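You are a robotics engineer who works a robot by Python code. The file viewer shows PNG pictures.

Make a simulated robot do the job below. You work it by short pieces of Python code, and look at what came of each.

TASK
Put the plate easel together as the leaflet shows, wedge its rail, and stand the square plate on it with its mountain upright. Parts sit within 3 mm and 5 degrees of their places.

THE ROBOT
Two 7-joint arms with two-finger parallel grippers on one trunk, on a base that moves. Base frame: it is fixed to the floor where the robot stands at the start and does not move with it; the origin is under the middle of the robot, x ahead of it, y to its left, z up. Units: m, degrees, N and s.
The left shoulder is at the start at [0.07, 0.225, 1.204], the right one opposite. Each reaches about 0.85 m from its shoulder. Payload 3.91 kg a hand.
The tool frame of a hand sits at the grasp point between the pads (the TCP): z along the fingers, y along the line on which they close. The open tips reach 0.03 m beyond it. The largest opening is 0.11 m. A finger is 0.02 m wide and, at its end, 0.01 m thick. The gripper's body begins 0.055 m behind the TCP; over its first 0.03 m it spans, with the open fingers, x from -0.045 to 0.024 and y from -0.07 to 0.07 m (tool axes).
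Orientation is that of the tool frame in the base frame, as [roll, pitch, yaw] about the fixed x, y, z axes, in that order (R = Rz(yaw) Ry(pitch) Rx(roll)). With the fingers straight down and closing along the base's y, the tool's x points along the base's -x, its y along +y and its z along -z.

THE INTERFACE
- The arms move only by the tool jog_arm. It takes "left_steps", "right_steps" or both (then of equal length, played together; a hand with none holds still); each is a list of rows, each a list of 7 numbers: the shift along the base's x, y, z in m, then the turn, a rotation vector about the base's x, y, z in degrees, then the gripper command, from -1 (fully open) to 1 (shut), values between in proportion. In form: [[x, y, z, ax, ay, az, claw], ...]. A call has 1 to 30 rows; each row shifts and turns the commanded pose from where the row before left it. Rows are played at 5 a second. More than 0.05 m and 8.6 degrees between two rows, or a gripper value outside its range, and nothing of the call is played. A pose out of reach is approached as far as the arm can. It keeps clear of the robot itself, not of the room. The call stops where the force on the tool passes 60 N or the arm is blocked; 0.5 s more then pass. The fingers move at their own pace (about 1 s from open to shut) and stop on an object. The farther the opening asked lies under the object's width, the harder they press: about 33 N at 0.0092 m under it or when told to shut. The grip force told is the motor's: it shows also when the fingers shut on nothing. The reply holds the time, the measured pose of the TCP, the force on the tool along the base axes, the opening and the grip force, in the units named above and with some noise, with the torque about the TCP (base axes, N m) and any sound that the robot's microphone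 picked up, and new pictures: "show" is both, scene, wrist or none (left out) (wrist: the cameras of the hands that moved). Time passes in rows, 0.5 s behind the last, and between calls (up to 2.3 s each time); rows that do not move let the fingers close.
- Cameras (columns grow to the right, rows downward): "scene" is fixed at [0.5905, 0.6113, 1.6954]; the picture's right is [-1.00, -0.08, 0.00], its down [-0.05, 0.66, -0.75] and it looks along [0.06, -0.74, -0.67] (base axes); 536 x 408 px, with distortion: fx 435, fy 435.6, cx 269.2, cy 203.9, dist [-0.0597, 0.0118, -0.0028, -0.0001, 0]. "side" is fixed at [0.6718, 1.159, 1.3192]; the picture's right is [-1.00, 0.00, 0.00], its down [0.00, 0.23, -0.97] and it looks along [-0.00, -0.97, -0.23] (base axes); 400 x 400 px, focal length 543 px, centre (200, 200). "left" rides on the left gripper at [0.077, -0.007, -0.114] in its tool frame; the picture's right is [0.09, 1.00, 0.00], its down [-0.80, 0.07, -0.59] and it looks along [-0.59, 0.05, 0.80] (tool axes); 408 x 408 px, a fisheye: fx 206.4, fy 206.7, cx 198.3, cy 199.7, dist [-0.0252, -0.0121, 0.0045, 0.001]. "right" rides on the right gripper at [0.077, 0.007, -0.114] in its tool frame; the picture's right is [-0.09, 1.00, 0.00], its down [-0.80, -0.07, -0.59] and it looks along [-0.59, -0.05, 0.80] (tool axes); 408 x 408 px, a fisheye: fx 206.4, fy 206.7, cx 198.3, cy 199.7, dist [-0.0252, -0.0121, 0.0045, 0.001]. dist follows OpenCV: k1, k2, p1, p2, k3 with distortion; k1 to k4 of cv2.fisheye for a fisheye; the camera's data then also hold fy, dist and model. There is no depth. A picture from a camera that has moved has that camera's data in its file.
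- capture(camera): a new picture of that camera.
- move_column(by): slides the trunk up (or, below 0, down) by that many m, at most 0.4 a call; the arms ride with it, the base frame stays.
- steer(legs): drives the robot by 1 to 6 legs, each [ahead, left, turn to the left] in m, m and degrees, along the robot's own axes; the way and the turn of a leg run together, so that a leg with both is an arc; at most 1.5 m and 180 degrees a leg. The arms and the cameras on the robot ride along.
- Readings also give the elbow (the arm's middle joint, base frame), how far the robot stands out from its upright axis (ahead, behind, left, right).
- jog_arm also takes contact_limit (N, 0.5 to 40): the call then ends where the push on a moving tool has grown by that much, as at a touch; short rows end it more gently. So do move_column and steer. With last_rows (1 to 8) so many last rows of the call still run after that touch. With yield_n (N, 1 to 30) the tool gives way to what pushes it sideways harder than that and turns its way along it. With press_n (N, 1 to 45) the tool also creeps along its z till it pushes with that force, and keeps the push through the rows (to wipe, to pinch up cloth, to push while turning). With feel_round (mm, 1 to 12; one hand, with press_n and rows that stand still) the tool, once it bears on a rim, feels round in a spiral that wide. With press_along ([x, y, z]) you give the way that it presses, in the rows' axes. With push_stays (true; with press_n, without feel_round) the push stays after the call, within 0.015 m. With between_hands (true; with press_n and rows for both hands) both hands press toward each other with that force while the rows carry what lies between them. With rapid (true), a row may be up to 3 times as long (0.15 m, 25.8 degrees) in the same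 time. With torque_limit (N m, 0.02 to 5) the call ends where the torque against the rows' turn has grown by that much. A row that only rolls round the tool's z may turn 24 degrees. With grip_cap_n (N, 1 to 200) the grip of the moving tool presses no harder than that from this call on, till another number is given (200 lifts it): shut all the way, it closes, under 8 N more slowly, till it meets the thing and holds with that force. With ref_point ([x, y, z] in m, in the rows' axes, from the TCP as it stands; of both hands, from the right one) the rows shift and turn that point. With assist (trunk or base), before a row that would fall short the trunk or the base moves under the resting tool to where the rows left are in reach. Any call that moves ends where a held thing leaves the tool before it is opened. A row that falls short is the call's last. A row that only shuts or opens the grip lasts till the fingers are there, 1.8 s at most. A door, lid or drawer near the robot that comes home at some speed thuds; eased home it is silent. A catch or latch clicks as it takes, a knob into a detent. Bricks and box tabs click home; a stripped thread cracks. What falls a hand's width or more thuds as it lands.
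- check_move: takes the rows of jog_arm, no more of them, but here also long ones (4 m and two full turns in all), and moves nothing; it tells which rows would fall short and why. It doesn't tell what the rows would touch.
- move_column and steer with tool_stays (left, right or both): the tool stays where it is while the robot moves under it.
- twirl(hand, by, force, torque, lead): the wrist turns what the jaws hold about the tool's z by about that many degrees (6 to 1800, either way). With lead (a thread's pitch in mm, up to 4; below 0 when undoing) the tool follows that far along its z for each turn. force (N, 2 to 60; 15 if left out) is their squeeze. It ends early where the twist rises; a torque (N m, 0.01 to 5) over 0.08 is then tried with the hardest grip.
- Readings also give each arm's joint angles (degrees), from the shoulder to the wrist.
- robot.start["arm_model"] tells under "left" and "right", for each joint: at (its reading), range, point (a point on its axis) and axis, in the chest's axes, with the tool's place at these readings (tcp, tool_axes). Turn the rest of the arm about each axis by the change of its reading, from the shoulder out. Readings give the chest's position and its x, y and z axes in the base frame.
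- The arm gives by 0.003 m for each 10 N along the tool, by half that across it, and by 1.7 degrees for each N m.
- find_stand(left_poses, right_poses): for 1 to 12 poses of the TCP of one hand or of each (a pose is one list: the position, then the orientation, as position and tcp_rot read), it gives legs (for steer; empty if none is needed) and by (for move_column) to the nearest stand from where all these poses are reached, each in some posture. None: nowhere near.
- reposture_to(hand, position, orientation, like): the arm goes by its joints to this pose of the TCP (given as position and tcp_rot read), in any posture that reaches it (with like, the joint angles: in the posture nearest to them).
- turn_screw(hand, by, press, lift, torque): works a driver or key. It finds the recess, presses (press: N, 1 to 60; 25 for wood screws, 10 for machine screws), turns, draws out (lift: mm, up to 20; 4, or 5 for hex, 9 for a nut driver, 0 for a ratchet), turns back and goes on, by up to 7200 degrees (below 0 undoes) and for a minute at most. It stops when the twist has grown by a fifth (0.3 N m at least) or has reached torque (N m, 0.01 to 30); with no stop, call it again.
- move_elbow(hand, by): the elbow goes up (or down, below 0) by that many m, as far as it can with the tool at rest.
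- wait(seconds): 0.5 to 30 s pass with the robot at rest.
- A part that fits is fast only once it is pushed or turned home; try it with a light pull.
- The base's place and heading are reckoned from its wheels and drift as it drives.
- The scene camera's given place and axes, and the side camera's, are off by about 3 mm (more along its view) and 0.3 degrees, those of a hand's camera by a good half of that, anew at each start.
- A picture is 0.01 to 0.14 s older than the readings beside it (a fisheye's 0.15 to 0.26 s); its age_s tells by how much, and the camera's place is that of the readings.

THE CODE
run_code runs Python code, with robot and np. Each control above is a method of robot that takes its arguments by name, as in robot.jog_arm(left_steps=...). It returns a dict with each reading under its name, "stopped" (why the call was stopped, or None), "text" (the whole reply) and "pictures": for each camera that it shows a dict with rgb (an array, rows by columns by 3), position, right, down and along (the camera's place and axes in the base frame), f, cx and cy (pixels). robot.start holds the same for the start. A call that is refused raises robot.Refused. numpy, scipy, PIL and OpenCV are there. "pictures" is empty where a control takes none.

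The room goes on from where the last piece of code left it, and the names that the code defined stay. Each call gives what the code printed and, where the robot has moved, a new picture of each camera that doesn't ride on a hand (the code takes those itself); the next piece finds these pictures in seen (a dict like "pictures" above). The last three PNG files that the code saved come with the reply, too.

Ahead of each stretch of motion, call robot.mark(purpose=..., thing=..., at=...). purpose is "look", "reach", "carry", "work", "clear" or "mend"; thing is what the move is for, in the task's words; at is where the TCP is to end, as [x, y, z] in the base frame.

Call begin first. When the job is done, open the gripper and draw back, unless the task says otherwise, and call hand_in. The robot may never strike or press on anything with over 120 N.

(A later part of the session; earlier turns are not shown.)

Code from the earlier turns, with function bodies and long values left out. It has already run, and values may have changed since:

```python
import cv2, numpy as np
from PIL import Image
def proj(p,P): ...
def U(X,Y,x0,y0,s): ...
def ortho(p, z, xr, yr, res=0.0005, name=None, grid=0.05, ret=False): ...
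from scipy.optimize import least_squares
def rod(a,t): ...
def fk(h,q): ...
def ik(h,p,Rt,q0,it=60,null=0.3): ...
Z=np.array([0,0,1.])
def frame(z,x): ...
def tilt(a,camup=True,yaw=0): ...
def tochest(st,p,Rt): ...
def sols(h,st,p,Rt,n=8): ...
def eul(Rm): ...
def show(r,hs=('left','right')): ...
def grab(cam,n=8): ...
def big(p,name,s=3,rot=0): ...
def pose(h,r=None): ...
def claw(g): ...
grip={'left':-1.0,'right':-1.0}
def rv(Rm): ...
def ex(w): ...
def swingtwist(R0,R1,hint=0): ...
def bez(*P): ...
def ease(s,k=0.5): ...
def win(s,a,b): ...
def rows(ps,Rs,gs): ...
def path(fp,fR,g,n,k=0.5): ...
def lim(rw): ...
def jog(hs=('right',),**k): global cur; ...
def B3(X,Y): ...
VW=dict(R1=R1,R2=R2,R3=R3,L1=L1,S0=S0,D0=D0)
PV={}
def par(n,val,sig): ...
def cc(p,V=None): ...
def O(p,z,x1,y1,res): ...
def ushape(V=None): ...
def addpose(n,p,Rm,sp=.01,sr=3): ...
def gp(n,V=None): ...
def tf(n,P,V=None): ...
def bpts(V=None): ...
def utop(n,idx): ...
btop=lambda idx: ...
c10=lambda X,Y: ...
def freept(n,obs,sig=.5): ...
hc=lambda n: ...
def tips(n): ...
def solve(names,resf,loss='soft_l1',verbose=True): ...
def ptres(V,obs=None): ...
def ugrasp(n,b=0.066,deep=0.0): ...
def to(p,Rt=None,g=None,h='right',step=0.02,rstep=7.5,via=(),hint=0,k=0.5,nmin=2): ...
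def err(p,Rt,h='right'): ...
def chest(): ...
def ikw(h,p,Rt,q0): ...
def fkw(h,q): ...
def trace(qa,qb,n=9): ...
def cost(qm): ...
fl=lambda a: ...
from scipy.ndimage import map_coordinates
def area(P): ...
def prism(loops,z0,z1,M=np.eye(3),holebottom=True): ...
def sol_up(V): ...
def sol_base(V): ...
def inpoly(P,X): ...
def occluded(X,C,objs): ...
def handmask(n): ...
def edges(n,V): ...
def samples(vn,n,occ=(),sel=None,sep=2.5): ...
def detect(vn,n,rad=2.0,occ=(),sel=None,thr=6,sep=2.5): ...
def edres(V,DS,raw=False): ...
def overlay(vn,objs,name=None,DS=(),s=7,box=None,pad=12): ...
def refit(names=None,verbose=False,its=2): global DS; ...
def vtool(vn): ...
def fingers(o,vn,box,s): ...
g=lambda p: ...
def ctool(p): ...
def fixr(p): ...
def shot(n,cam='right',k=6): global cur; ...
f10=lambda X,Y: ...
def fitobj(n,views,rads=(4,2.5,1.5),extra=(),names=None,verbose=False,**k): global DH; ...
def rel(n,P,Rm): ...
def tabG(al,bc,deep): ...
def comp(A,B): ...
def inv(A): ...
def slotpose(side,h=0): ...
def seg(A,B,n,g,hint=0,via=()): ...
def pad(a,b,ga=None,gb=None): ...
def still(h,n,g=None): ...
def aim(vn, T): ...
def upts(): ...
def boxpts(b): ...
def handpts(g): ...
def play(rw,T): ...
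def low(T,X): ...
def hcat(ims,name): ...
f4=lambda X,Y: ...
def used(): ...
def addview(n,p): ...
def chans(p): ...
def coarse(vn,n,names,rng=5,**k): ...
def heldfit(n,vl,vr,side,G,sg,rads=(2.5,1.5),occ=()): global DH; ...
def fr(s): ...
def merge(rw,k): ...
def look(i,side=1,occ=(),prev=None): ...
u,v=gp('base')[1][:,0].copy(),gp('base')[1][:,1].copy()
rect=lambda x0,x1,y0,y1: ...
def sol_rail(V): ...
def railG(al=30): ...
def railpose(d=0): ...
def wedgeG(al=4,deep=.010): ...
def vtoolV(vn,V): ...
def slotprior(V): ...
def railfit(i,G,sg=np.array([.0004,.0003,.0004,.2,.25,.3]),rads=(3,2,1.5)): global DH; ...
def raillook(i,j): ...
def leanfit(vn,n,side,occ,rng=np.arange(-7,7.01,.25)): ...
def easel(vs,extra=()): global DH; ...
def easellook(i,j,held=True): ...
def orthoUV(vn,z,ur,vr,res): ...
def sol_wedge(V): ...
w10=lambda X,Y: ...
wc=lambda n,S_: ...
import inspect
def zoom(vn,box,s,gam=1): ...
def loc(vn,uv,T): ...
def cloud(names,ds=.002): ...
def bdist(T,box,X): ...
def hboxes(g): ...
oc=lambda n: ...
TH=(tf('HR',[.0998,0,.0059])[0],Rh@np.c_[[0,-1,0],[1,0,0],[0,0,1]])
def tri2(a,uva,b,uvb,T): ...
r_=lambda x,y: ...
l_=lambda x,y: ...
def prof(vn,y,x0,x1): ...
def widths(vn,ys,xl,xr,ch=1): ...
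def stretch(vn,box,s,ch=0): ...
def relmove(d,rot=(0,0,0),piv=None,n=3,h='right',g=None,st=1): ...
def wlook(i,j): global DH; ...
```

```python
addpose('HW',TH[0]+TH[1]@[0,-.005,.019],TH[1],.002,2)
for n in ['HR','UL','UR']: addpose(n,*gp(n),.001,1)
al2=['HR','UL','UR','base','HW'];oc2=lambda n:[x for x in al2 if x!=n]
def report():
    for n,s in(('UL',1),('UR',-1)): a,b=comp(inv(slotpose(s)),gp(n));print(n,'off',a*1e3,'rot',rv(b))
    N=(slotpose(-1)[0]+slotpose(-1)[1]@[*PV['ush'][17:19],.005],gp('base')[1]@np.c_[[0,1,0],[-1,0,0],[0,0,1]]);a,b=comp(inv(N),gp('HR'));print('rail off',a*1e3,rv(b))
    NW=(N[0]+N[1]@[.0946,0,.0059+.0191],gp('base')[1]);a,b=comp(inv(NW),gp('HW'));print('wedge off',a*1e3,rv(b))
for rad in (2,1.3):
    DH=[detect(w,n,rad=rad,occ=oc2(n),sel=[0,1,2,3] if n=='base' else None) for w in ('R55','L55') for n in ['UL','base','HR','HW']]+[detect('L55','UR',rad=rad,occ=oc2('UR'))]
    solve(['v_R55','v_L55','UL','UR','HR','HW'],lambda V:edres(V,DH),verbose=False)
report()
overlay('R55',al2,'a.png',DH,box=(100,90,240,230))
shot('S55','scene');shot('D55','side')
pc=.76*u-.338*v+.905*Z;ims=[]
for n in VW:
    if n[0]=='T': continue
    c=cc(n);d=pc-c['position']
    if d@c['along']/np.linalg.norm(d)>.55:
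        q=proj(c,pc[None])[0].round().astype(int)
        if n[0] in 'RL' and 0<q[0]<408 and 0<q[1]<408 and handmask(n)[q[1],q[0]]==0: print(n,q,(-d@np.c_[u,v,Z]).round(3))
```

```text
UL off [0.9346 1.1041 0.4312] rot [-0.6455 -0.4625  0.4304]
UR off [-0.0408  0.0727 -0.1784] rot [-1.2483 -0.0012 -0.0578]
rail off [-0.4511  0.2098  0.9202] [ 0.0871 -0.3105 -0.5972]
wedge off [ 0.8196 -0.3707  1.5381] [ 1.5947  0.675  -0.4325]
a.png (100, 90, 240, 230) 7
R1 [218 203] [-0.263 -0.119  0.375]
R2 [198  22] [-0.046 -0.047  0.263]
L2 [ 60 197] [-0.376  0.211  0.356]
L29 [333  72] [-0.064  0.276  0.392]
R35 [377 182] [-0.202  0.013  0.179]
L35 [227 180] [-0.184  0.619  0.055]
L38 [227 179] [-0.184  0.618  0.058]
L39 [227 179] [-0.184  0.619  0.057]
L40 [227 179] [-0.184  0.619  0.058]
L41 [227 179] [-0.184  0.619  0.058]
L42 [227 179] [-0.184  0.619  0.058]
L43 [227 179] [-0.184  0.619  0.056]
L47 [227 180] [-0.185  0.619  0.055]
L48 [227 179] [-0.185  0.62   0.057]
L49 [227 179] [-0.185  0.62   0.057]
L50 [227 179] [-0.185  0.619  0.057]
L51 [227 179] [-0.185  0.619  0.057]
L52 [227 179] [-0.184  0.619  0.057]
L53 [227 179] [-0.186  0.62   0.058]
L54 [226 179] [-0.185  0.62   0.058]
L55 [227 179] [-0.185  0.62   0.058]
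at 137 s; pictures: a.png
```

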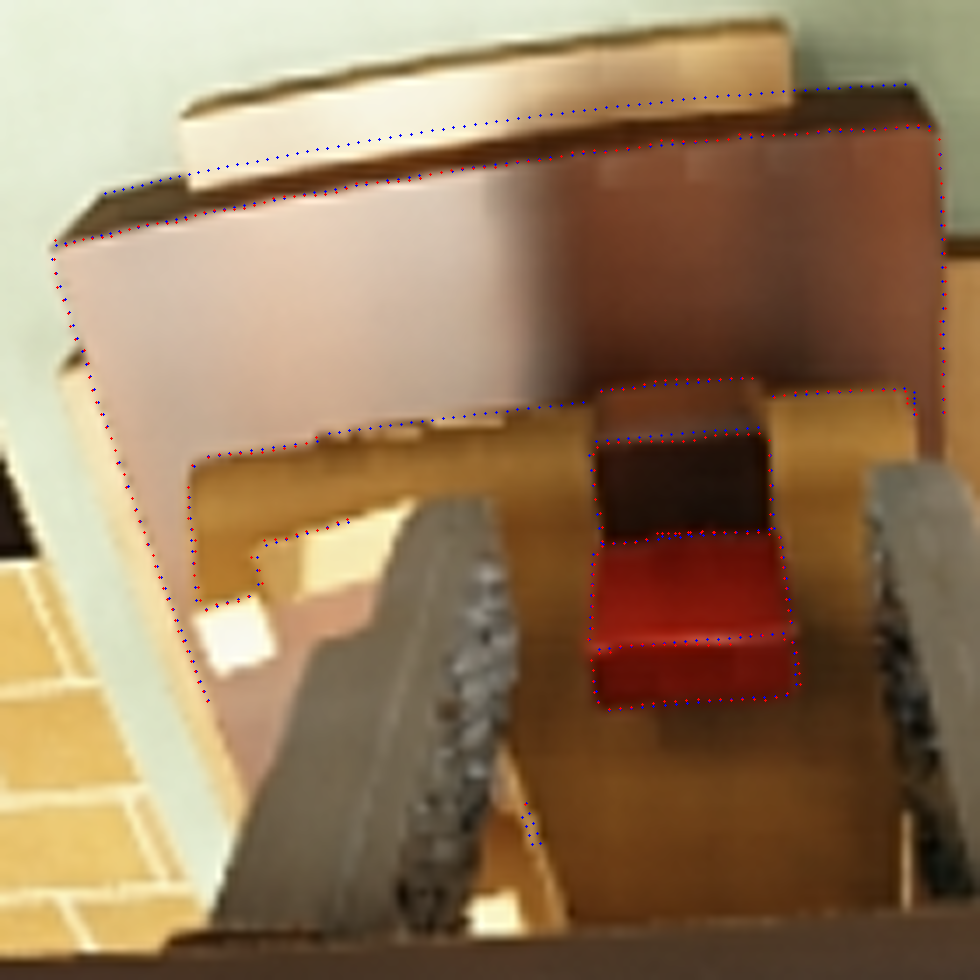

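```python
def pbox(n,pad=10):
    X=np.array([pc+a*u+b*v+c*Z for a in(-.085,0,.085) for b in(-.085,0,.085) for c in(-.03,.01)]);q=proj(cc(n),X);H,W=VW[n]['rgb'].shape[:2]
    return (max(0,int(q[:,0].min())-pad),max(0,int(q[:,1].min())-pad),min(W,int(q[:,0].max())+pad),min(H,int(q[:,1].max())+pad))
hcat([zoom('R1',pbox('R1'),6),zoom('S47',pbox('S47',4),9)],'a.png');print(pbox('R1'),pbox('S47',4))
a=zoom('L55',pbox('L55',6),20);b=zoom('D0',pbox('D0',6),20);print(pbox('L55',6),pbox('D0',6))
W=max(a.shape[1],b.shape[1]);Image.fromarray(np.vstack([np.pad(i,((0,4),(0,W-i.shape[1]),(0,0))) for i in(a,b)])).save('b.png')
hcat([zoom('R2',(100,0,310,140),4),zoom('R35',(290,90,408,290),5)],'c.png')
```

```text
(164, 145, 277, 246) (257, 116, 334, 174)
(189, 156, 269, 191) (178, 186, 255, 225)
at 137 s; pictures: a.png, b.png, c.png
```

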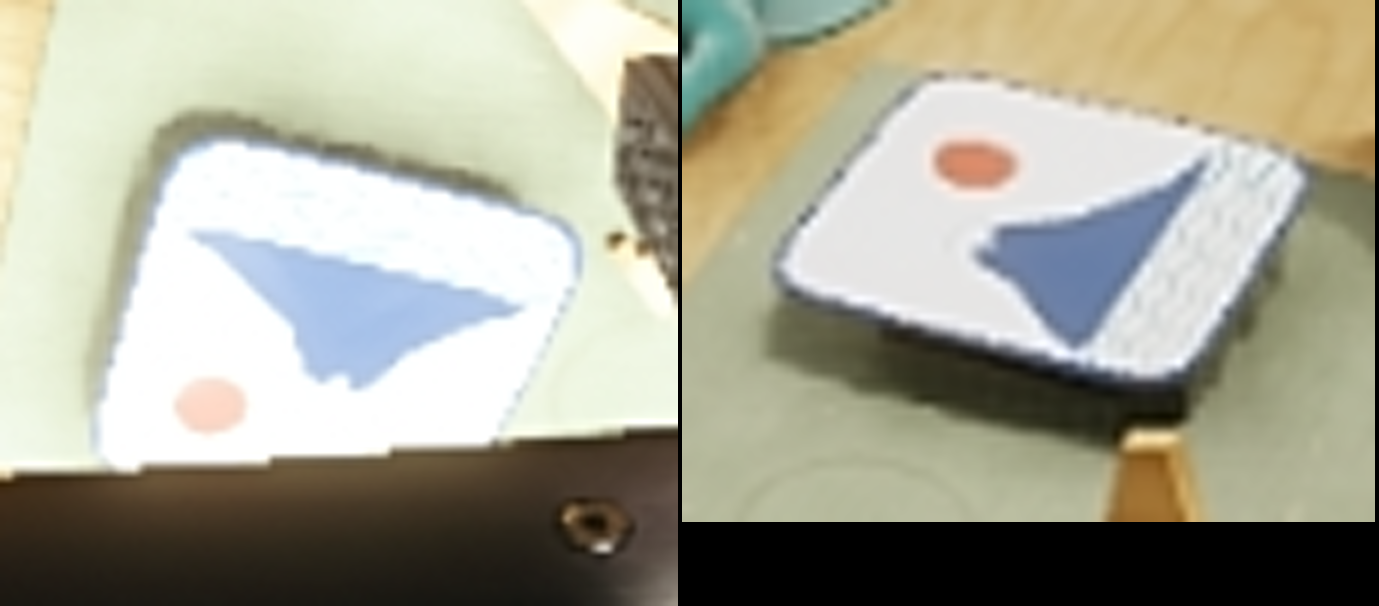

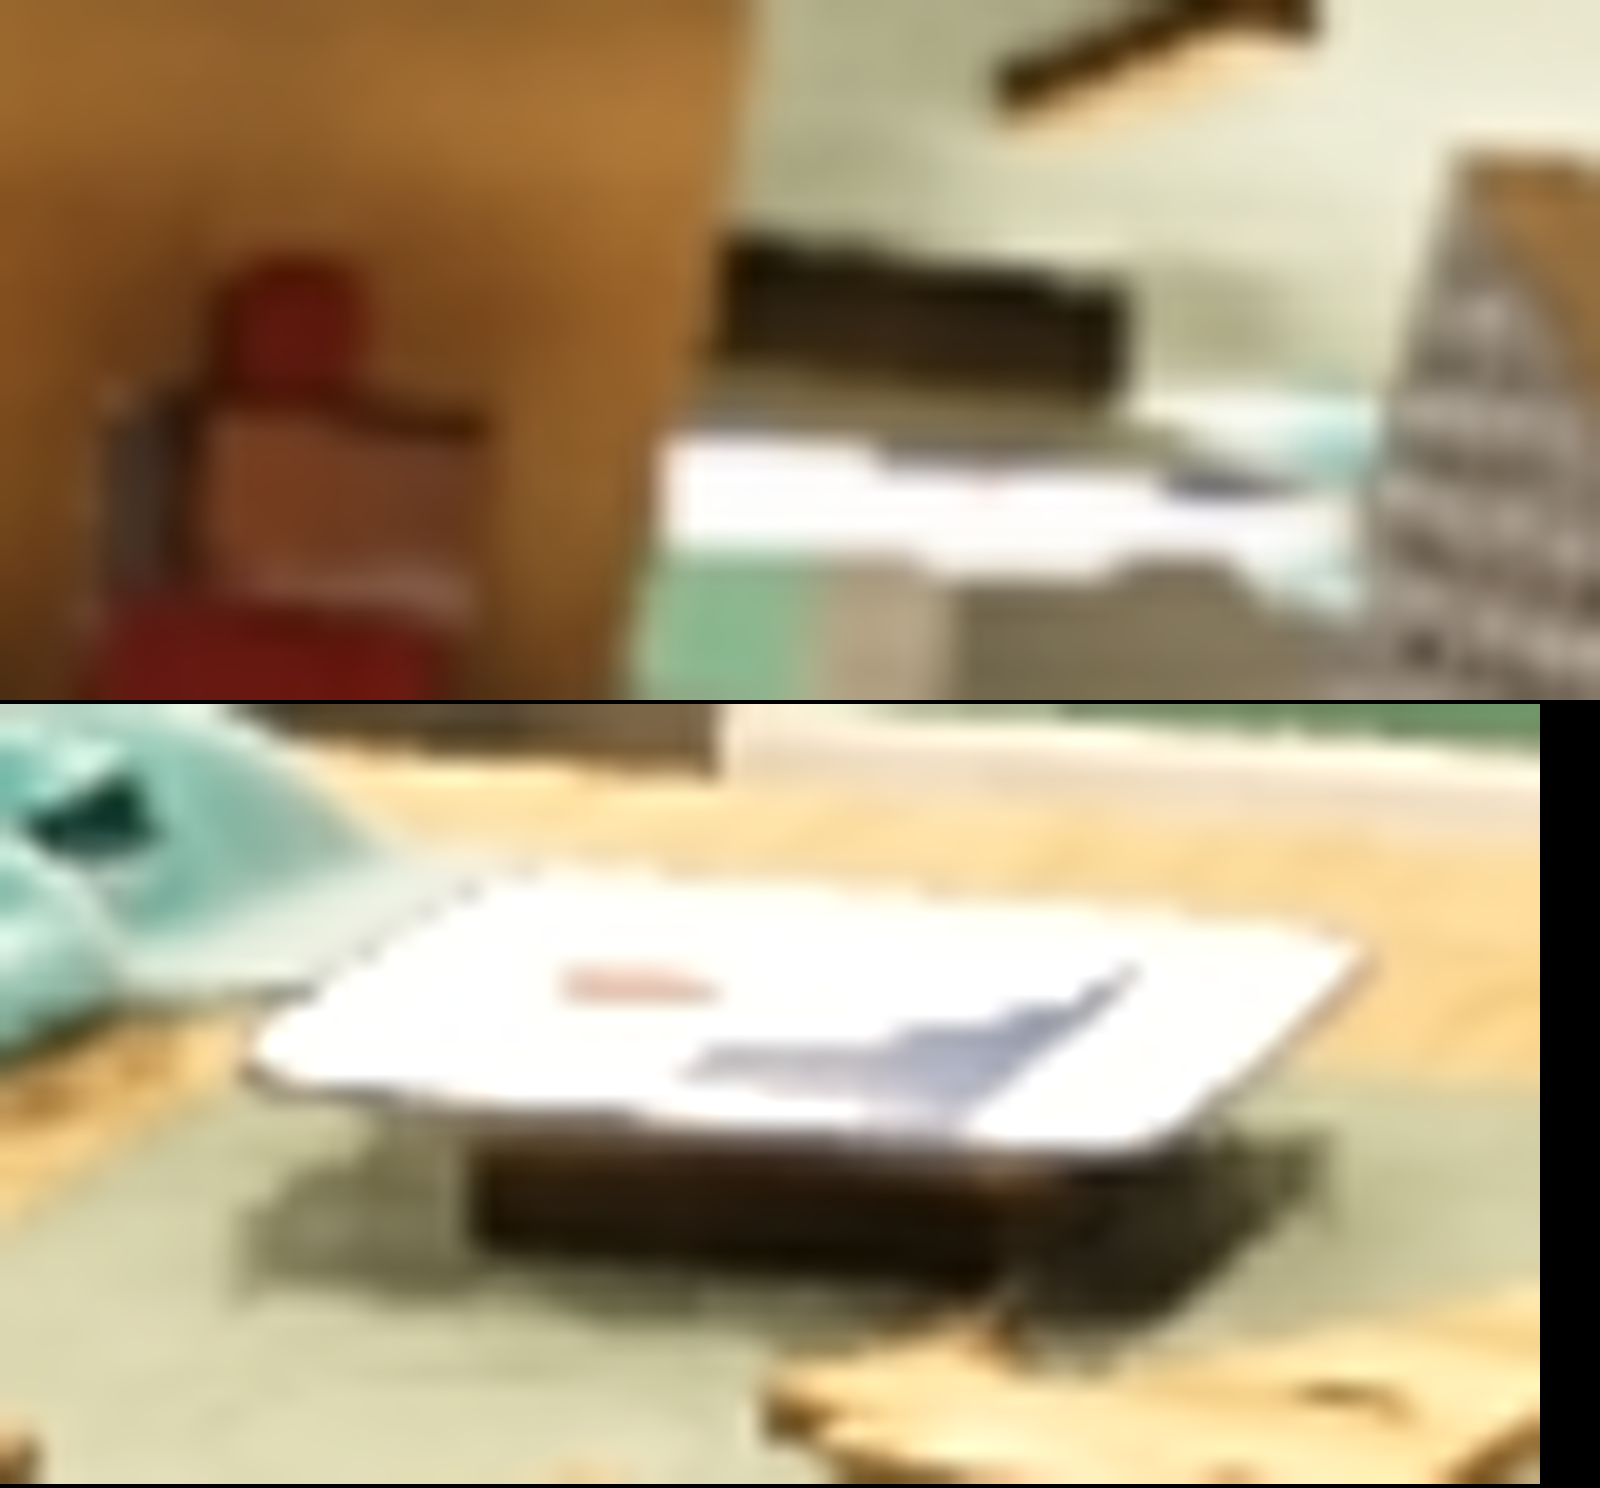

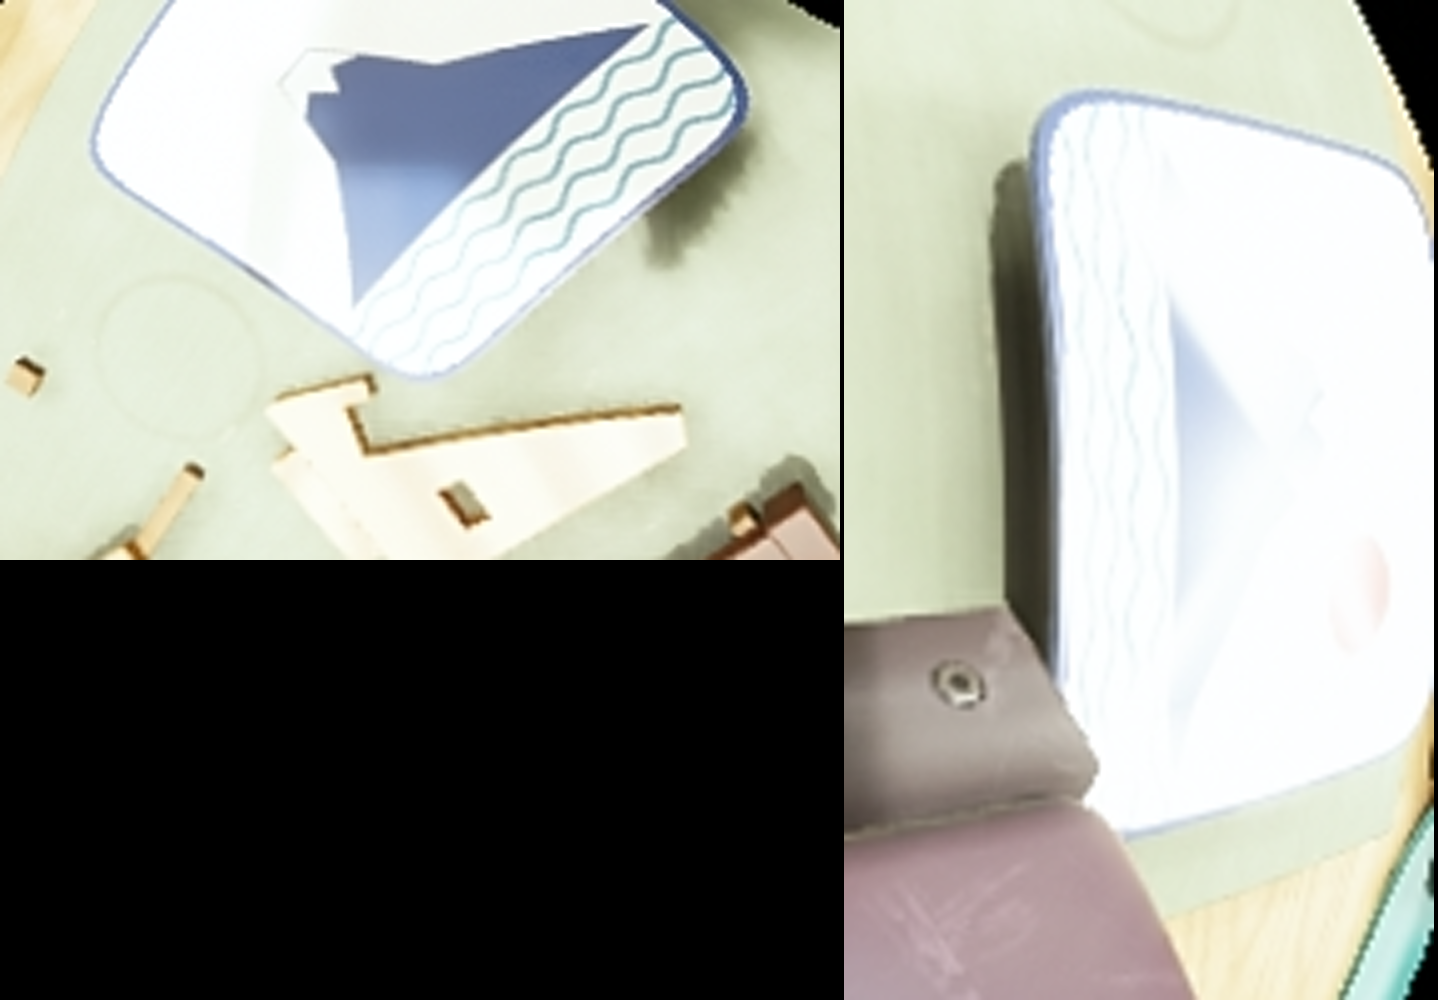

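```python
def rsq(a,r,k=4):
    P=[]
    for i,(sx,sy) in enumerate([(1,1),(-1,1),(-1,-1),(1,-1)]):
        for t in np.linspace(0,90,k+1)+90*i: P.append([sx*(a-r)+r*np.cos(np.radians(t)),sy*(a-r)+r*np.sin(np.radians(t))])
    return np.array(P)
# blue rim line, found in ortho pictures
def blue(n):
    f=VW[n]['rgb'].astype(float);return f[...,2]-.5*(f[...,0]+f[...,1])
def rimpts(x,m=120):
    P=rsq(x[4],x[5],8);P=np.vstack([P,P[:1]]);s=np.r_[0,np.cumsum(np.linalg.norm(np.diff(P,axis=0),axis=1))];t=np.linspace(0,s[-1],m,endpoint=False);Q=np.c_[np.interp(t,s,P[:,0]),np.interp(t,s,P[:,1]),0*t]
    return Q@(rod(Z,x[3])@np.c_[u,v,Z]).T+x[0]*u+x[1]*v+x[2]*Z
def rimdet(n,x,rad):
    c=cc(n);X=rimpts(x);q=proj(c,X);tg=np.roll(q,-1,0)-np.roll(q,1,0);tg/=np.linalg.norm(tg,axis=1)[:,None];nr=np.c_[tg[:,1],-tg[:,0]];H,W=c['rgb'].shape[:2]
    ok=(q[:,0]>6)&(q[:,0]<W-7)&(q[:,1]>6)&(q[:,1]<H-7);k=np.clip(q.round().astype(int),0,[W-1,H-1]);ok&=handmask(n)[k[:,1],k[:,0]]==0
    if n[0] in 'RL': ok&=np.hypot(q[:,0]-198,q[:,1]-200)<218
    s=np.arange(-rad-2,rad+2.01,.1);G=q[:,None]+nr[:,None]*s[None,:,None];pr=map_coordinates(blue(n),[G[...,1],G[...,0]],order=3);g=pr[:,20:-20]-.5*(pr[:,:-40]+pr[:,40:]);j=g.argmax(1);ok&=(g.max(1)>14)&(j>0)&(j<g.shape[1]-1)
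    return n,np.where(ok)[0],(q+nr*s[20:-20][j][:,None])[ok],nr[ok]
x=np.array([.76,-.338,.911,0,.0775,.02]);pv=['R1','R2','R35','R25','R26','R43','R44','R47','S47','S0','L1','L25','L29','L2']
for rad in (6,3,2):
    RD=[rimdet(n,x,rad) for n in pv];RD=[d for d in RD if len(d[1])>5];CC={d[0]:cc(d[0]) for d in RD}
    f=lambda x:[((proj(CC[n],rimpts(x)[I])-q)*nr).sum(1) for n,I,q,nr in RD]
    x=least_squares(lambda x:np.concatenate(f(x)),x,loss='soft_l1',f_scale=.5,x_scale=[.001,.001,.001,1,.001,.003]).x;print(x)
print([(d[0],len(e),e.std().round(2)) for d,e in zip(RD,f(x))]);PX=x
ims=[orthoUV(n,x[2],(.66,.86),(-.44,-.24),.0005) for n in ['R2','R35','R43','L25','S47','L29']]
Image.fromarray(np.vstack([np.hstack(ims[:3]),np.hstack(ims[3:])])).save('a.png')
hcat([zoom('D0',(0,235,135,330),8),zoom('S0',(55,245,160,365),6)],'b.png')
```

```text
[ 0.7589 -0.3378  0.9112  0.0665  0.0782  0.0231]
[ 0.759  -0.3379  0.9112  0.0548  0.0782  0.0235]
[ 0.759  -0.3379  0.9112  0.0171  0.0782  0.0241]
[('R1', 54, np.float64(0.26)), ('R2', 65, np.float64(0.53)), ('R35', 38, np.float64(0.41)), ('R25', 18, np.float64(0.59)), ('R26', 8, np.float64(0.63)), ('R43', 19, np.float64(0.33)), ('R44', 33, np.float64(0.27)), ('R47', 39, np.float64(0.44)), ('S47', 73, np.float64(0.43)), ('S0', 72, np.float64(0.46)), ('L1', 29, np.float64(0.43)), ('L25', 14, np.float64(0.17)), ('L29', 70, np.float64(0.37)), ('L2', 16, np.float64(0.49))]
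at 137 s; pictures: a.png, b.png
```

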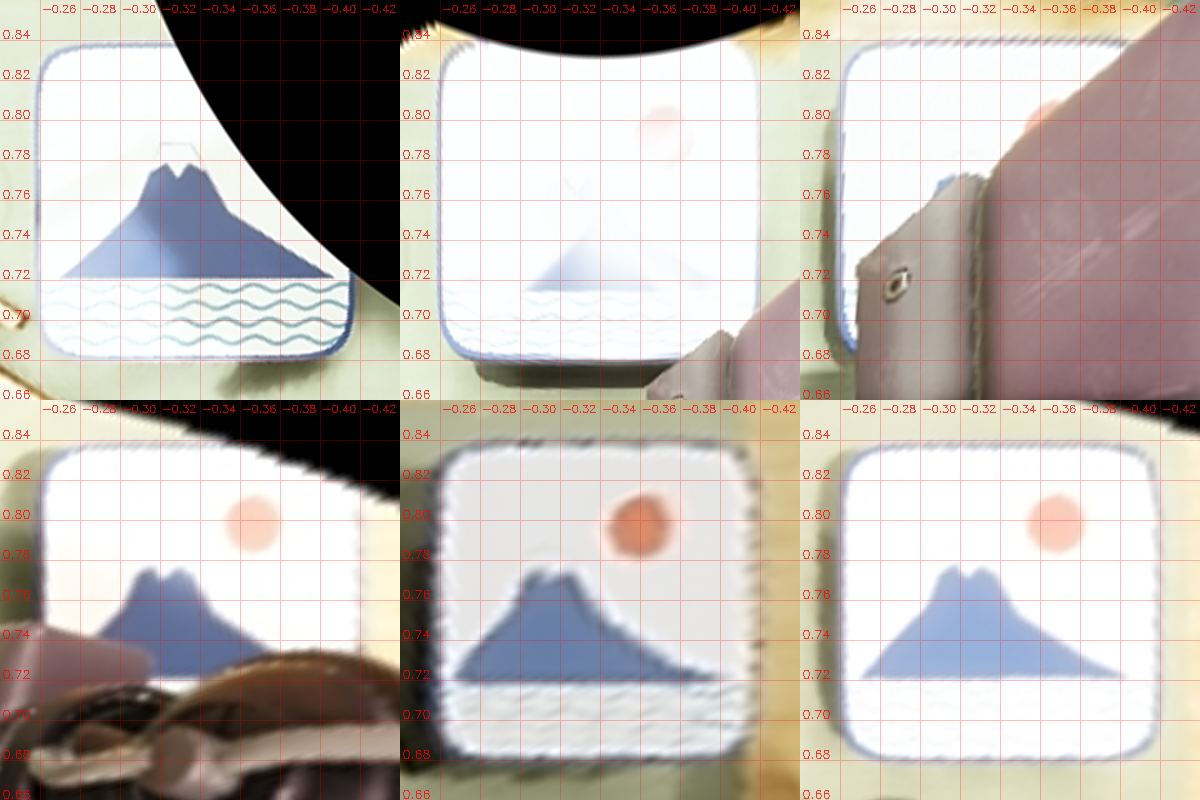

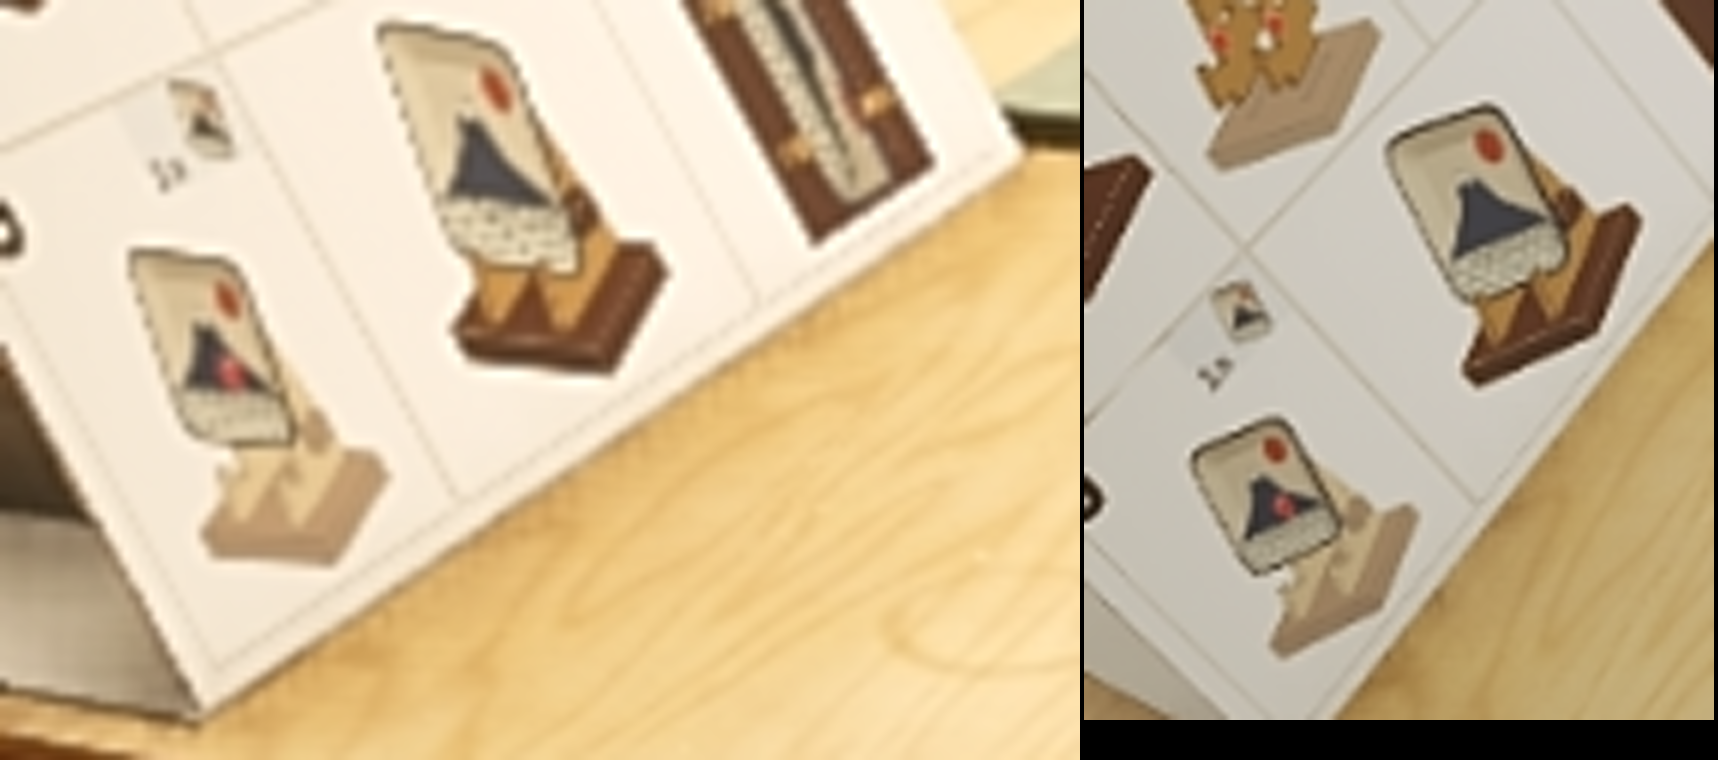

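```python
def orth(vn,z,ur,vr,res):
    p=cc(vn);us=np.arange(ur[1],ur[0],-res);vs=np.arange(vr[1],vr[0],-res);A,B_=np.meshgrid(us,vs,indexing='ij');zz=z(A,B_).reshape(-1,1) if callable(z) else z
    uv=proj(p,A.reshape(-1,1)*u+B_.reshape(-1,1)*v+zz*Z).astype(np.float32);return cv2.remap(p['rgb'],uv[:,0].reshape(A.shape),uv[:,1].reshape(A.shape),cv2.INTER_CUBIC)
ims=[]
for n in ['R2','R1','R47','R44','R35']:
    o=orth(n,.9112,(.675,.735),(-.425,-.25),.0002);o=(255*(o/255.)**(2 if n=='R2' else 4)).astype(np.uint8)
    for uu in (.72,.71,.70,.69,.68): o[int(round((.735-uu)/.0002)),::6]=(255,0,0)
    for vv in np.arange(-.42,-.25,.01): o[::8,int(round((-.25-vv)/.0002))]=(255,0,0)
    ims.append(o)
Image.fromarray(np.vstack(ims)).save('a.png')
for n in ['R2','R1','R47','R44','R35']: print(n,cc(n)['position']@np.c_[u,v,Z])
for n in VW:
    if n[0] in 'RL':
        c=cc(n);X=rimpts(PX);d=X-c['position'];q=proj(c,X);k=np.clip(q.round().astype(int),0,407);ok=(d@c['along']/np.linalg.norm(d,axis=1)>.48)&(abs(q-204).max(1)<203)&(handmask(n)[k[:,1],k[:,0]]==0)
        if ok.sum()>15 and c['position'][2]<1.1: print(n,ok.sum(),(c['position']@np.c_[u,v,Z]).round(3))
```

```text
R2 [ 0.7138 -0.3853  1.1684]
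R1 [ 0.4971 -0.4575  1.2798]
R47 [ 0.5579 -0.3027  1.0778]
R44 [ 0.5607 -0.3039  1.064 ]
R35 [ 0.5578 -0.3248  1.0836]
R25 45 [ 0.65  -0.247  1.04 ]
R26 36 [ 0.651 -0.244  1.019]
R27 36 [ 0.65  -0.246  1.019]
R28 40 [ 0.649 -0.246  1.031]
R35 47 [ 0.558 -0.325  1.084]
L35 101 [0.576 0.281 0.96 ]
R36 37 [ 0.556 -0.331  1.049]
R37 36 [ 0.558 -0.331  1.046]
R38 19 [ 0.627 -0.215  1.094]
L38 97 [0.576 0.28  0.963]
L39 75 [0.576 0.281 0.962]
L40 64 [0.576 0.281 0.963]
L41 64 [0.576 0.281 0.963]
L42 65 [0.576 0.281 0.963]
L43 103 [0.576 0.281 0.961]
R44 59 [ 0.561 -0.304  1.064]
R45 52 [ 0.558 -0.302  1.044]
R46 52 [ 0.558 -0.302  1.043]
R47 63 [ 0.558 -0.303  1.078]
L47 102 [0.575 0.281 0.96 ]
L48 104 [0.575 0.282 0.962]
L49 104 [0.575 0.282 0.962]
L50 104 [0.575 0.281 0.962]
L51 103 [0.575 0.281 0.962]
L52 103 [0.576 0.281 0.962]
L53 101 [0.574 0.282 0.963]
L54 99 [0.575 0.282 0.963]
L55 100 [0.575 0.282 0.963]
at 137 s; pictures: a.png
```

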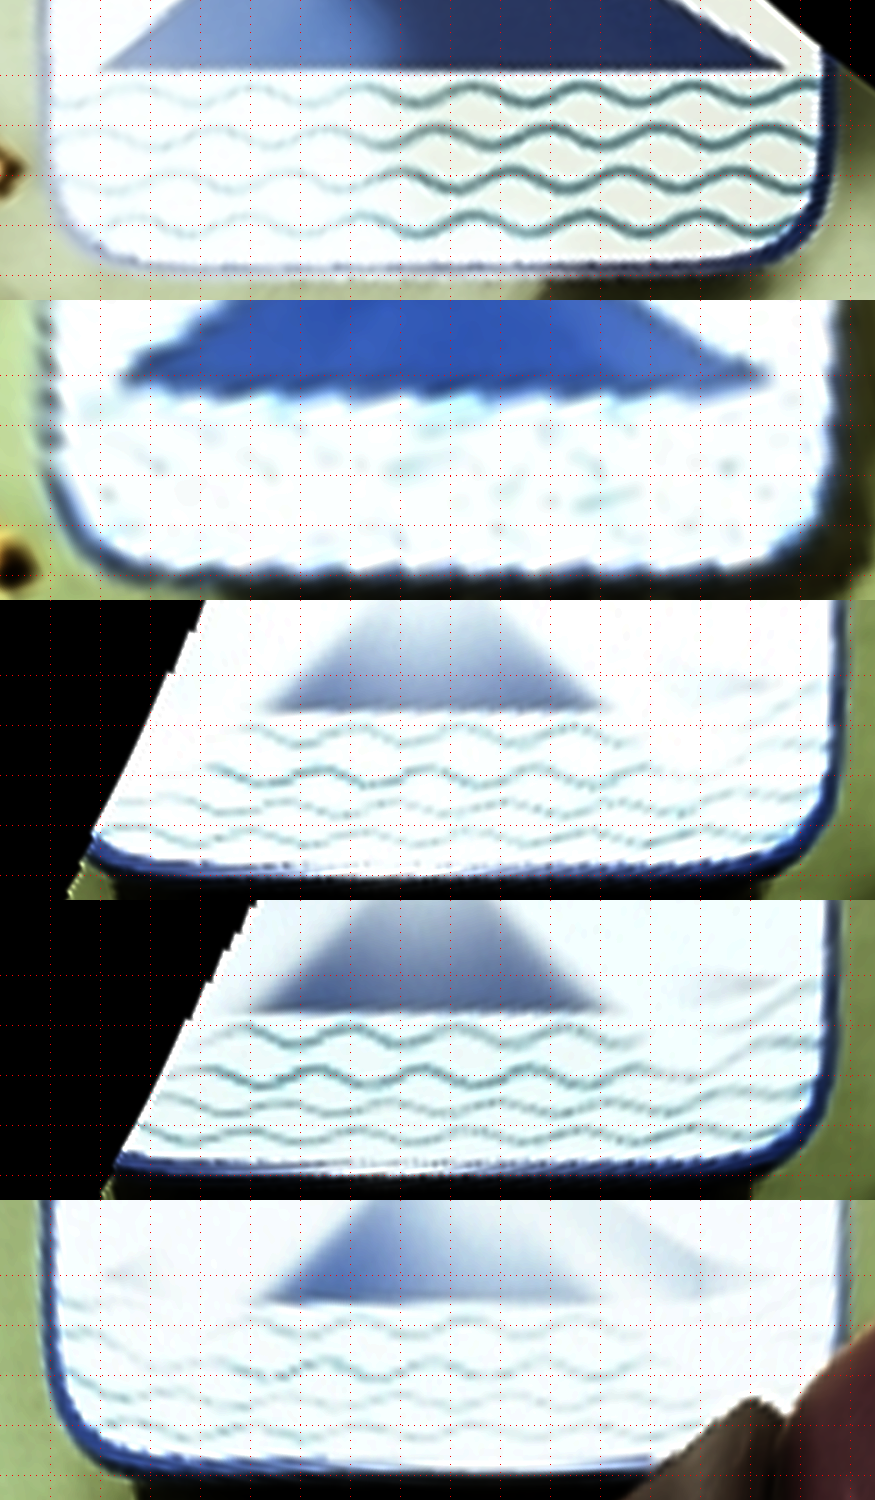

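```python
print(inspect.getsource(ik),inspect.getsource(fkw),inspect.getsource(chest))
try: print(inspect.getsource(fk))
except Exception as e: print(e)
AM=robot.start['arm_model']['right'];print(AM)
c=cc('R55');T=vtool('R55')
for nm,xy,zz in [('blackL',(222,684),-.055),('blackR',(967,634),-.055),('purpL',(105,900),-.09),('purpR',(1088,900),-.09),('purpL0',(180,790),-.075),('purpR0',(1020,750),-.075)]:
    o,d=loc('R55',U(*xy,0,0,3),T);print(nm,[(o+d*(x_-o[0])/d[0]).round(4) for x_ in(.015,.02,.024)])
```

```text
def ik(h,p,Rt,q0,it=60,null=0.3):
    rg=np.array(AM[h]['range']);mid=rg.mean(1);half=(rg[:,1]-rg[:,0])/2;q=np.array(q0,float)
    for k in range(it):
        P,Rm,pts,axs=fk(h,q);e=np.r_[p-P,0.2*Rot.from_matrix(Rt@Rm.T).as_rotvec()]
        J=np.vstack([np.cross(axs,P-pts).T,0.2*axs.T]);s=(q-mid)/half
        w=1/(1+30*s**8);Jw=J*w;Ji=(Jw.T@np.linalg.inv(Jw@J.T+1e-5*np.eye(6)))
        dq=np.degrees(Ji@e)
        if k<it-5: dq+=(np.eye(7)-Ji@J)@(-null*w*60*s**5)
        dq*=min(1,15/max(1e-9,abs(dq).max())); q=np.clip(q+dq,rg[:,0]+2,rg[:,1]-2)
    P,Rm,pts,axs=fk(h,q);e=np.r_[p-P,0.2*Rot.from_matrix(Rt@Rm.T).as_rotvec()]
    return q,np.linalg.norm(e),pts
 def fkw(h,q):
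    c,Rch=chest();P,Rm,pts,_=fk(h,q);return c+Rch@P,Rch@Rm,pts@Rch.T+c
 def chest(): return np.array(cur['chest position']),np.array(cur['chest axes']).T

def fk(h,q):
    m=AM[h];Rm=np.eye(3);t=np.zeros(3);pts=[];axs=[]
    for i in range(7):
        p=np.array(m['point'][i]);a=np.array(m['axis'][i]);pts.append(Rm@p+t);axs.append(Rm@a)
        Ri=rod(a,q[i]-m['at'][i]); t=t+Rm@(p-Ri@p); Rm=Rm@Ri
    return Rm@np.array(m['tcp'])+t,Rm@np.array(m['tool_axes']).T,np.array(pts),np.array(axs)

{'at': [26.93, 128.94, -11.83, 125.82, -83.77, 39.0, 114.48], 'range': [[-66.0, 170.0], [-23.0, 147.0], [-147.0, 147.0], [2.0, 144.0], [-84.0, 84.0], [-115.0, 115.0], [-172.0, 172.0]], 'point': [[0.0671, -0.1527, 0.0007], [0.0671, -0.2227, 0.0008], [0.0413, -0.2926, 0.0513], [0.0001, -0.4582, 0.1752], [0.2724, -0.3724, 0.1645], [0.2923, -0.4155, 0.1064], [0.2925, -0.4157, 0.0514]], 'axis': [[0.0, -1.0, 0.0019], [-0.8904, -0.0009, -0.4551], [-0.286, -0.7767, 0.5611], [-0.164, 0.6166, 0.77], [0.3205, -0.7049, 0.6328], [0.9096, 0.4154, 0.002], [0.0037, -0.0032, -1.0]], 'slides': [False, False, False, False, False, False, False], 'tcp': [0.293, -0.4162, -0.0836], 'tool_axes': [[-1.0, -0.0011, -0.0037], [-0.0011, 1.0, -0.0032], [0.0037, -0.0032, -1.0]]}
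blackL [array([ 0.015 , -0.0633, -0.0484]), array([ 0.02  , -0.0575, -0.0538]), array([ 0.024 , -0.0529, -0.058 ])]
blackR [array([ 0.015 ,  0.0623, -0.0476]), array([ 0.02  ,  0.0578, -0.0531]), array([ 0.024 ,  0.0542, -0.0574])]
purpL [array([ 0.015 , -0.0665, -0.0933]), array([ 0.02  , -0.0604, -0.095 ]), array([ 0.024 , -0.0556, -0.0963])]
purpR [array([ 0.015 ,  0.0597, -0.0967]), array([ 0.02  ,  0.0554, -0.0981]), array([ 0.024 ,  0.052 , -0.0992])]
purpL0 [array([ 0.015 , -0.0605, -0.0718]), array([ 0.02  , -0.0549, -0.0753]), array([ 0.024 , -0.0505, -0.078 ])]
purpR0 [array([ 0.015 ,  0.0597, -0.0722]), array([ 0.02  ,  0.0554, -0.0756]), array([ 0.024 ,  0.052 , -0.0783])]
at 137 s; pictures: none, as the robot has not moved
```

```python
AM=robot.start['arm_model'];RG=np.array(AM['right']['range'])
PL0=(PX[0]*u+PX[1]*v+.8955*Z,np.c_[u,v,Z])   # plate frame: origin at the middle of its underside, x = picture's up
bp,bR=gp('base');cs,sn=np.cos(np.radians(18)),np.sin(np.radians(18))
eu=bR@[sn,0,cs];en=bR@[-cs,0,sn];ev=bR[:,1]
crn=np.mean([slotpose(s)[0]+slotpose(s)[1]@[-.012,.022,0] for s in(1,-1)],0)
PL1=(crn+.0795*eu,np.c_[eu,ev,en]);print(PL1,np.linalg.det(PL1[1]))
def plateG(al=22,sx=1,off=0,deep=.025):
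    s,c=np.sin(np.radians(al)),np.cos(np.radians(al));G=frame([0,c,-s],[sx,0,0]);return np.array([off,-.0795,.0143])-(.03-deep)*G[:,2],G
def manifold(T,dz=0,db=np.zeros(3),n=150,h='right'):
    rs=np.random.RandomState(0);c,Rch=chest();o=[];rg=np.array(AM[h]['range'])
    for i in range(n):
        q,e,pts=ik(h,Rch.T@(T[0]-c-dz*Z-db),Rch.T@T[1],rs.uniform(rg[:,0],rg[:,1]),it=50,null=0)
        if e<1e-3: o.append(np.r_[q,np.minimum(q-rg[:,0],rg[:,1]-q).min(),Rch@pts[3]+c+dz*Z+db])
    return np.array(o)
np.set_printoptions(linewidth=200)
for sx in(1,-1):
  for dz in(0,-.1,-.2):
    for nm,P in(('pick',PL0),('place',PL1)):
        M=manifold(comp(P,plateG(sx=sx)),dz,n=50)
        print(sx,dz,nm,len(M))
        if len(M):
            M=M[np.argsort(-M[:,7])];K=[]
            for m in M:
                if all(abs(m[:7]-k[:7]).max()>30 for k in K): K.append(m)
            for m in K[:5]: print('    ',m[:8].round(),m[8:].round(2))
```

```text
(array([ 0.5613, -0.2317,  0.9965]), array([[ 0.291 ,  0.3364, -0.8957],
       [-0.1038,  0.9417,  0.3199],
       [ 0.9511, -0.0001,  0.3089]])) 0.9999999999999996
1 0 pick 32
     [ 44.  51. -92.  22.  -3.  90. -46.  20.] [ 0.31 -0.63  1.21]
     [  46.   33.   81.   10.   23. -105.  116.    8.] [ 0.34 -0.59  1.19]
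     [  41.   34.   96.    9.  -24. -105.  158.    7.] [ 0.32 -0.59  1.17]
1 0 place 22
     [  40.   66. -102.  110.   36.   13. -112.   34.] [ 0.25 -0.67  1.24]
     [ -22.   42.  -15.  112.  -17.   17. -139.   32.] [ 0.09 -0.61  1.14]
     [  -3.   62.  -49.  112.   13.   18. -124.   32.] [ 0.17 -0.66  1.2 ]
     [ -23.   14.    8.  109.  -52.    8. -156.   16.] [ 0.06 -0.48  1.08]
     [  71.   56. -144.  108.   58.    6. -102.    3.] [ 0.33 -0.65  1.28]
1 -0.1 pick 21
     [  61.   71. -109.   53.   23.   80.  -18.   35.] [ 0.26 -0.69  1.19]
     [ 62.  71. -98.  52. -26.  80. -58.  35.] [ 0.26 -0.68  1.2 ]
     [ 63.  63. -96.  39. -58.  83. -87.  26.] [ 0.3  -0.67  1.18]
     [  50.   63. -102.   38.   61.   84.   16.   23.] [ 0.28 -0.67  1.15]
1 -0.1 place 19
     [ -21.    6.   18.  125.  -64.   -3. -143.   19.] [ 0.07 -0.45  0.97]
     [  75.   77. -129.  127.   34.    6. -107.   17.] [ 0.24 -0.69  1.22]
     [ -27.   35.    3.  127.  -34.    6. -133.   17.] [ 0.07 -0.58  1.02]
     [   4.   77.  -51.  128.   17.    8. -113.   16.] [ 0.18 -0.7   1.17]
     [ -23.   61.  -15.  128.   -3.    9. -121.   16.] [ 0.12 -0.67  1.11]
1 -0.2 pick 11
     [  97.   80. -122.   66.  -35.   78.  -56.   25.] [ 0.23 -0.7   1.15]
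     [ 79.  73. -97.  52. -73.  76. -88.  11.] [ 0.27 -0.69  1.13]
     [  83.   71. -137.   51.   76.   76.   34.    8.] [ 0.27 -0.69  1.13]
1 -0.2 place 20
     [ -12.   11.   22.  137.  -69.   -8. -121.    7.] [ 0.12 -0.47  0.86]
     [-45. 139. -12. 137.  66.  -7. -85.   7.] [ 0.33 -0.61  1.3 ]
     [ -22.   39.   12.  139.  -38.   -1. -114.    5.] [ 0.1  -0.6   0.93]
     [ 62.  90. -95. 140.  15.   2. -98.   4.] [ 0.18 -0.71  1.14]
     [ 110.   91. -143.  140.   15.    2.  -98.    4.] [ 0.18 -0.71  1.14]
-1 0 pick 22
     [ 46.  50. -93.  21. -10.  90. 128.  19.] [ 0.31 -0.62  1.21]
     [  41.   33.   96.   11.  -23. -106.  -23.    9.] [ 0.32 -0.59  1.17]
     [  45.   31.   81.   13.   22. -107.  -63.    8.] [ 0.34 -0.58  1.18]
     [ 40.  44. -87.  10.  24.  96. 158.   8.] [ 0.31 -0.6   1.18]
-1 0 place 14
     [  46.   66. -110.  110.   40.   12.   70.   34.] [ 0.26 -0.67  1.25]
     [-25.  26.  -1. 110. -38.  13.  31.  34.] [ 0.07 -0.54  1.1 ]
     [ 19.  67. -77. 111.  27.  16.  63.  33.] [ 0.21 -0.67  1.23]
     [ -7.  60. -43. 112.   9.  18.  55.  32.] [ 0.16 -0.66  1.19]
     [-16.  -8.  27. 105. -77.  -6.  13.   7.] [ 0.1  -0.37  1.06]
-1 -0.1 pick 21
     [  62.   72. -101.   54.  -14.   79.  131.   36.] [ 0.26 -0.69  1.2 ]
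     [  45.   60.  -95.   31.   68.   88. -156.   16.] [ 0.28 -0.66  1.13]
     [  62.   72. -109.   53.   20.   80.  159.   13.] [ 0.26 -0.69  1.19]
     [  67.   54. -108.   26.  -73.   94.   76.   11.] [ 0.34 -0.64  1.17]
-1 -0.1 place 15
     [-26.  30.   6. 127. -38.   5.  46.  17.] [ 0.07 -0.56  1.01]
     [  75.   76. -129.  127.   34.    6.   73.   17.] [ 0.24 -0.69  1.22]
     [ 35.  79. -85. 128.  25.   8.  70.  16.] [ 0.21 -0.7   1.19]
     [-10.  73. -34. 128.  11.   9.  65.  16.] [ 0.16 -0.69  1.15]
     [-15.  -7.  26. 123. -79.  -9.  33.   5.] [ 0.1  -0.38  0.96]
-1 -0.2 pick 18
     [  83.   77. -103.   58.  -60.   77.  103.   24.] [ 0.25 -0.69  1.14]
     [ 108.   81. -139.   68.  -18.   78.  138.    8.] [ 0.22 -0.7   1.16]
     [  83.   71. -137.   50.   77.   76. -146.    7.] [ 0.27 -0.69  1.13]
-1 -0.2 place 13
     [-44. 136. -11. 138.  64.  -6.  94.   6.] [ 0.33 -0.62  1.29]
     [-21.  37.  13. 139. -41.  -1.  66.   5.] [ 0.1  -0.59  0.93]
     [ 27.  90. -61. 140.  15.   2.  82.   4.] [ 0.18 -0.71  1.15]
     [-50.  89.  17. 140.  14.   2.  81.   4.] [ 0.17 -0.71  1.14]
     [  84.   90. -117.  140.   15.    2.   82.    4.] [ 0.18 -0.71  1.14]
at 137 s; pictures: none, as the robot has not moved
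```

```python
PG=plateG(22,1,0,.025);Tg=comp(PL0,PG);Tp=(Tg[0]-.045*Tg[1][:,2],Tg[1]);DZ=.06;Th=(Tp[0]+DZ*Z,Tp[1])
EZ=cloud(['UL','UR','HR','base','HW']);PC=rimpts(PX,300)
T0=pose('right');Tv=vtool('R55');dv_=Tv[0]-T0[0]
fp=bez(T0[0],T0[0]+.08*Z+.012*v,T0[0]+.17*Z+.03*v,T0[0]+.22*Z-.02*v,.72*u-.40*v+1.10*Z,Th[0])
sw=swingtwist(T0[1],Th[1],0);fR=lambda s:sw(win(s,.28,1))
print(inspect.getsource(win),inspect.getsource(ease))
g0=grip['right'];rw=path(fp,fR,lambda s:g0+(claw(.02)-g0)*win(s,.4,.9),30,.35);print(lim(rw))
for T in play(rw,Tv):
    print((T[0]@np.c_[u,v,Z]).round(3),{k:round(bdist(T,b,np.vstack([EZ,PC]))*1e3) for k,b in hboxes(.04).items()},low(T,handpts(.02))[2].round(3))
print(robot.check_move(right_steps=rw)['text'])
full=merge(rw,3)+seg(Th,(Tg[0]+DZ*Z,Tg[1]),1,1)
T1=comp(PL1,PG);full+=seg((Tg[0]+DZ*Z,Tg[1]),(T1[0]+DZ*Z+.03*eu+.003*en,T1[1]),10,1,via=[Tg[0]+(DZ+.1)*Z,T1[0]+(DZ+.05)*Z-.15*v-.03*u])+[[*(-.03*eu),0,0,0,1]]
print(robot.check_move(right_steps=[list(map(float,r)) for r in full])['text'])
```

```text
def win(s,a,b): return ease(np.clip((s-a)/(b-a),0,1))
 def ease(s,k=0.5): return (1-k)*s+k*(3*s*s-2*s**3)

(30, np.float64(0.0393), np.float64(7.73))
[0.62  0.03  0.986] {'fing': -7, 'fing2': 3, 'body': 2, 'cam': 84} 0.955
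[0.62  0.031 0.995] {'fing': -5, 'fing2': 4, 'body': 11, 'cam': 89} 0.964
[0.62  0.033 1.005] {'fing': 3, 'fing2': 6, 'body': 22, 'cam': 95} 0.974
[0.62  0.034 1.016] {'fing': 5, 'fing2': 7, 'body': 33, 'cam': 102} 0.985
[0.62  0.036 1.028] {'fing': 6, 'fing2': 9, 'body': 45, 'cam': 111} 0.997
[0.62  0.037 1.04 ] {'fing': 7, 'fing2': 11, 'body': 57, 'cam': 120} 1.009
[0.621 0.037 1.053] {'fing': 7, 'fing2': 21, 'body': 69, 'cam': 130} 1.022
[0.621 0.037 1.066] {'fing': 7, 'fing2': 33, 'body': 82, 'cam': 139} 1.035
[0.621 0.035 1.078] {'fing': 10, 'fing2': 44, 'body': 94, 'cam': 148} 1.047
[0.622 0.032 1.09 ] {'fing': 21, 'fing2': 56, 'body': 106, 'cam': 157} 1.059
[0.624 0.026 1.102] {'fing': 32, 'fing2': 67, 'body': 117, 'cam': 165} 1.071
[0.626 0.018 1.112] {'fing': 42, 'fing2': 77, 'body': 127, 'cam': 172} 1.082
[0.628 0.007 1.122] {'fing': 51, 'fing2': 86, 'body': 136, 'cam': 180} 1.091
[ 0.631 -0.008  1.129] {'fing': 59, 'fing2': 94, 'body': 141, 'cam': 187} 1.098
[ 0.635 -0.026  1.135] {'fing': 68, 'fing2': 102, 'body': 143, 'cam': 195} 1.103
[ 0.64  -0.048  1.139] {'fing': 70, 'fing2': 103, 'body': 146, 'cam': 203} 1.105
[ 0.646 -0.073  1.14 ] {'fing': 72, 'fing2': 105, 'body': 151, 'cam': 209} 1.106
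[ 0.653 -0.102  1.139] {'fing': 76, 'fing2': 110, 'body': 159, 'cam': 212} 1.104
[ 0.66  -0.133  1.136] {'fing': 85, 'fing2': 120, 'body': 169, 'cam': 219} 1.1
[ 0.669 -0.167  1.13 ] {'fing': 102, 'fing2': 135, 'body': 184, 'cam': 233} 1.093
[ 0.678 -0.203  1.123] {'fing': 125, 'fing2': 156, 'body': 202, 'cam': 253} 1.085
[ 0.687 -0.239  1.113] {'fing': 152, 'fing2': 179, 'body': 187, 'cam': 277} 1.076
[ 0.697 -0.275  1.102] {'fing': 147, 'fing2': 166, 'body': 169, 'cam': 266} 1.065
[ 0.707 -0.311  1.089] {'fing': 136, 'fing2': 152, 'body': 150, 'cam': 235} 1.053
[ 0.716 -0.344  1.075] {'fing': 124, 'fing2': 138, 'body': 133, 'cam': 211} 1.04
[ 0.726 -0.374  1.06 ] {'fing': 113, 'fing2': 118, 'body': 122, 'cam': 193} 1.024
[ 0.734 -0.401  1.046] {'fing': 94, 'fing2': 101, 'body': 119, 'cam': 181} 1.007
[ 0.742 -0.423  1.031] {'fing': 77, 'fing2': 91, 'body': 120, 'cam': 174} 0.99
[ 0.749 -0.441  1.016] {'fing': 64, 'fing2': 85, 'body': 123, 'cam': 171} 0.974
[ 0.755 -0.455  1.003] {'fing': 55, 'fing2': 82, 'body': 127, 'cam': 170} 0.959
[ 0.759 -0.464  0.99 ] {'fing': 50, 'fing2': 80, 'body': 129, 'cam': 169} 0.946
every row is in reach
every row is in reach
at 137 s; pictures: scene, side
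```

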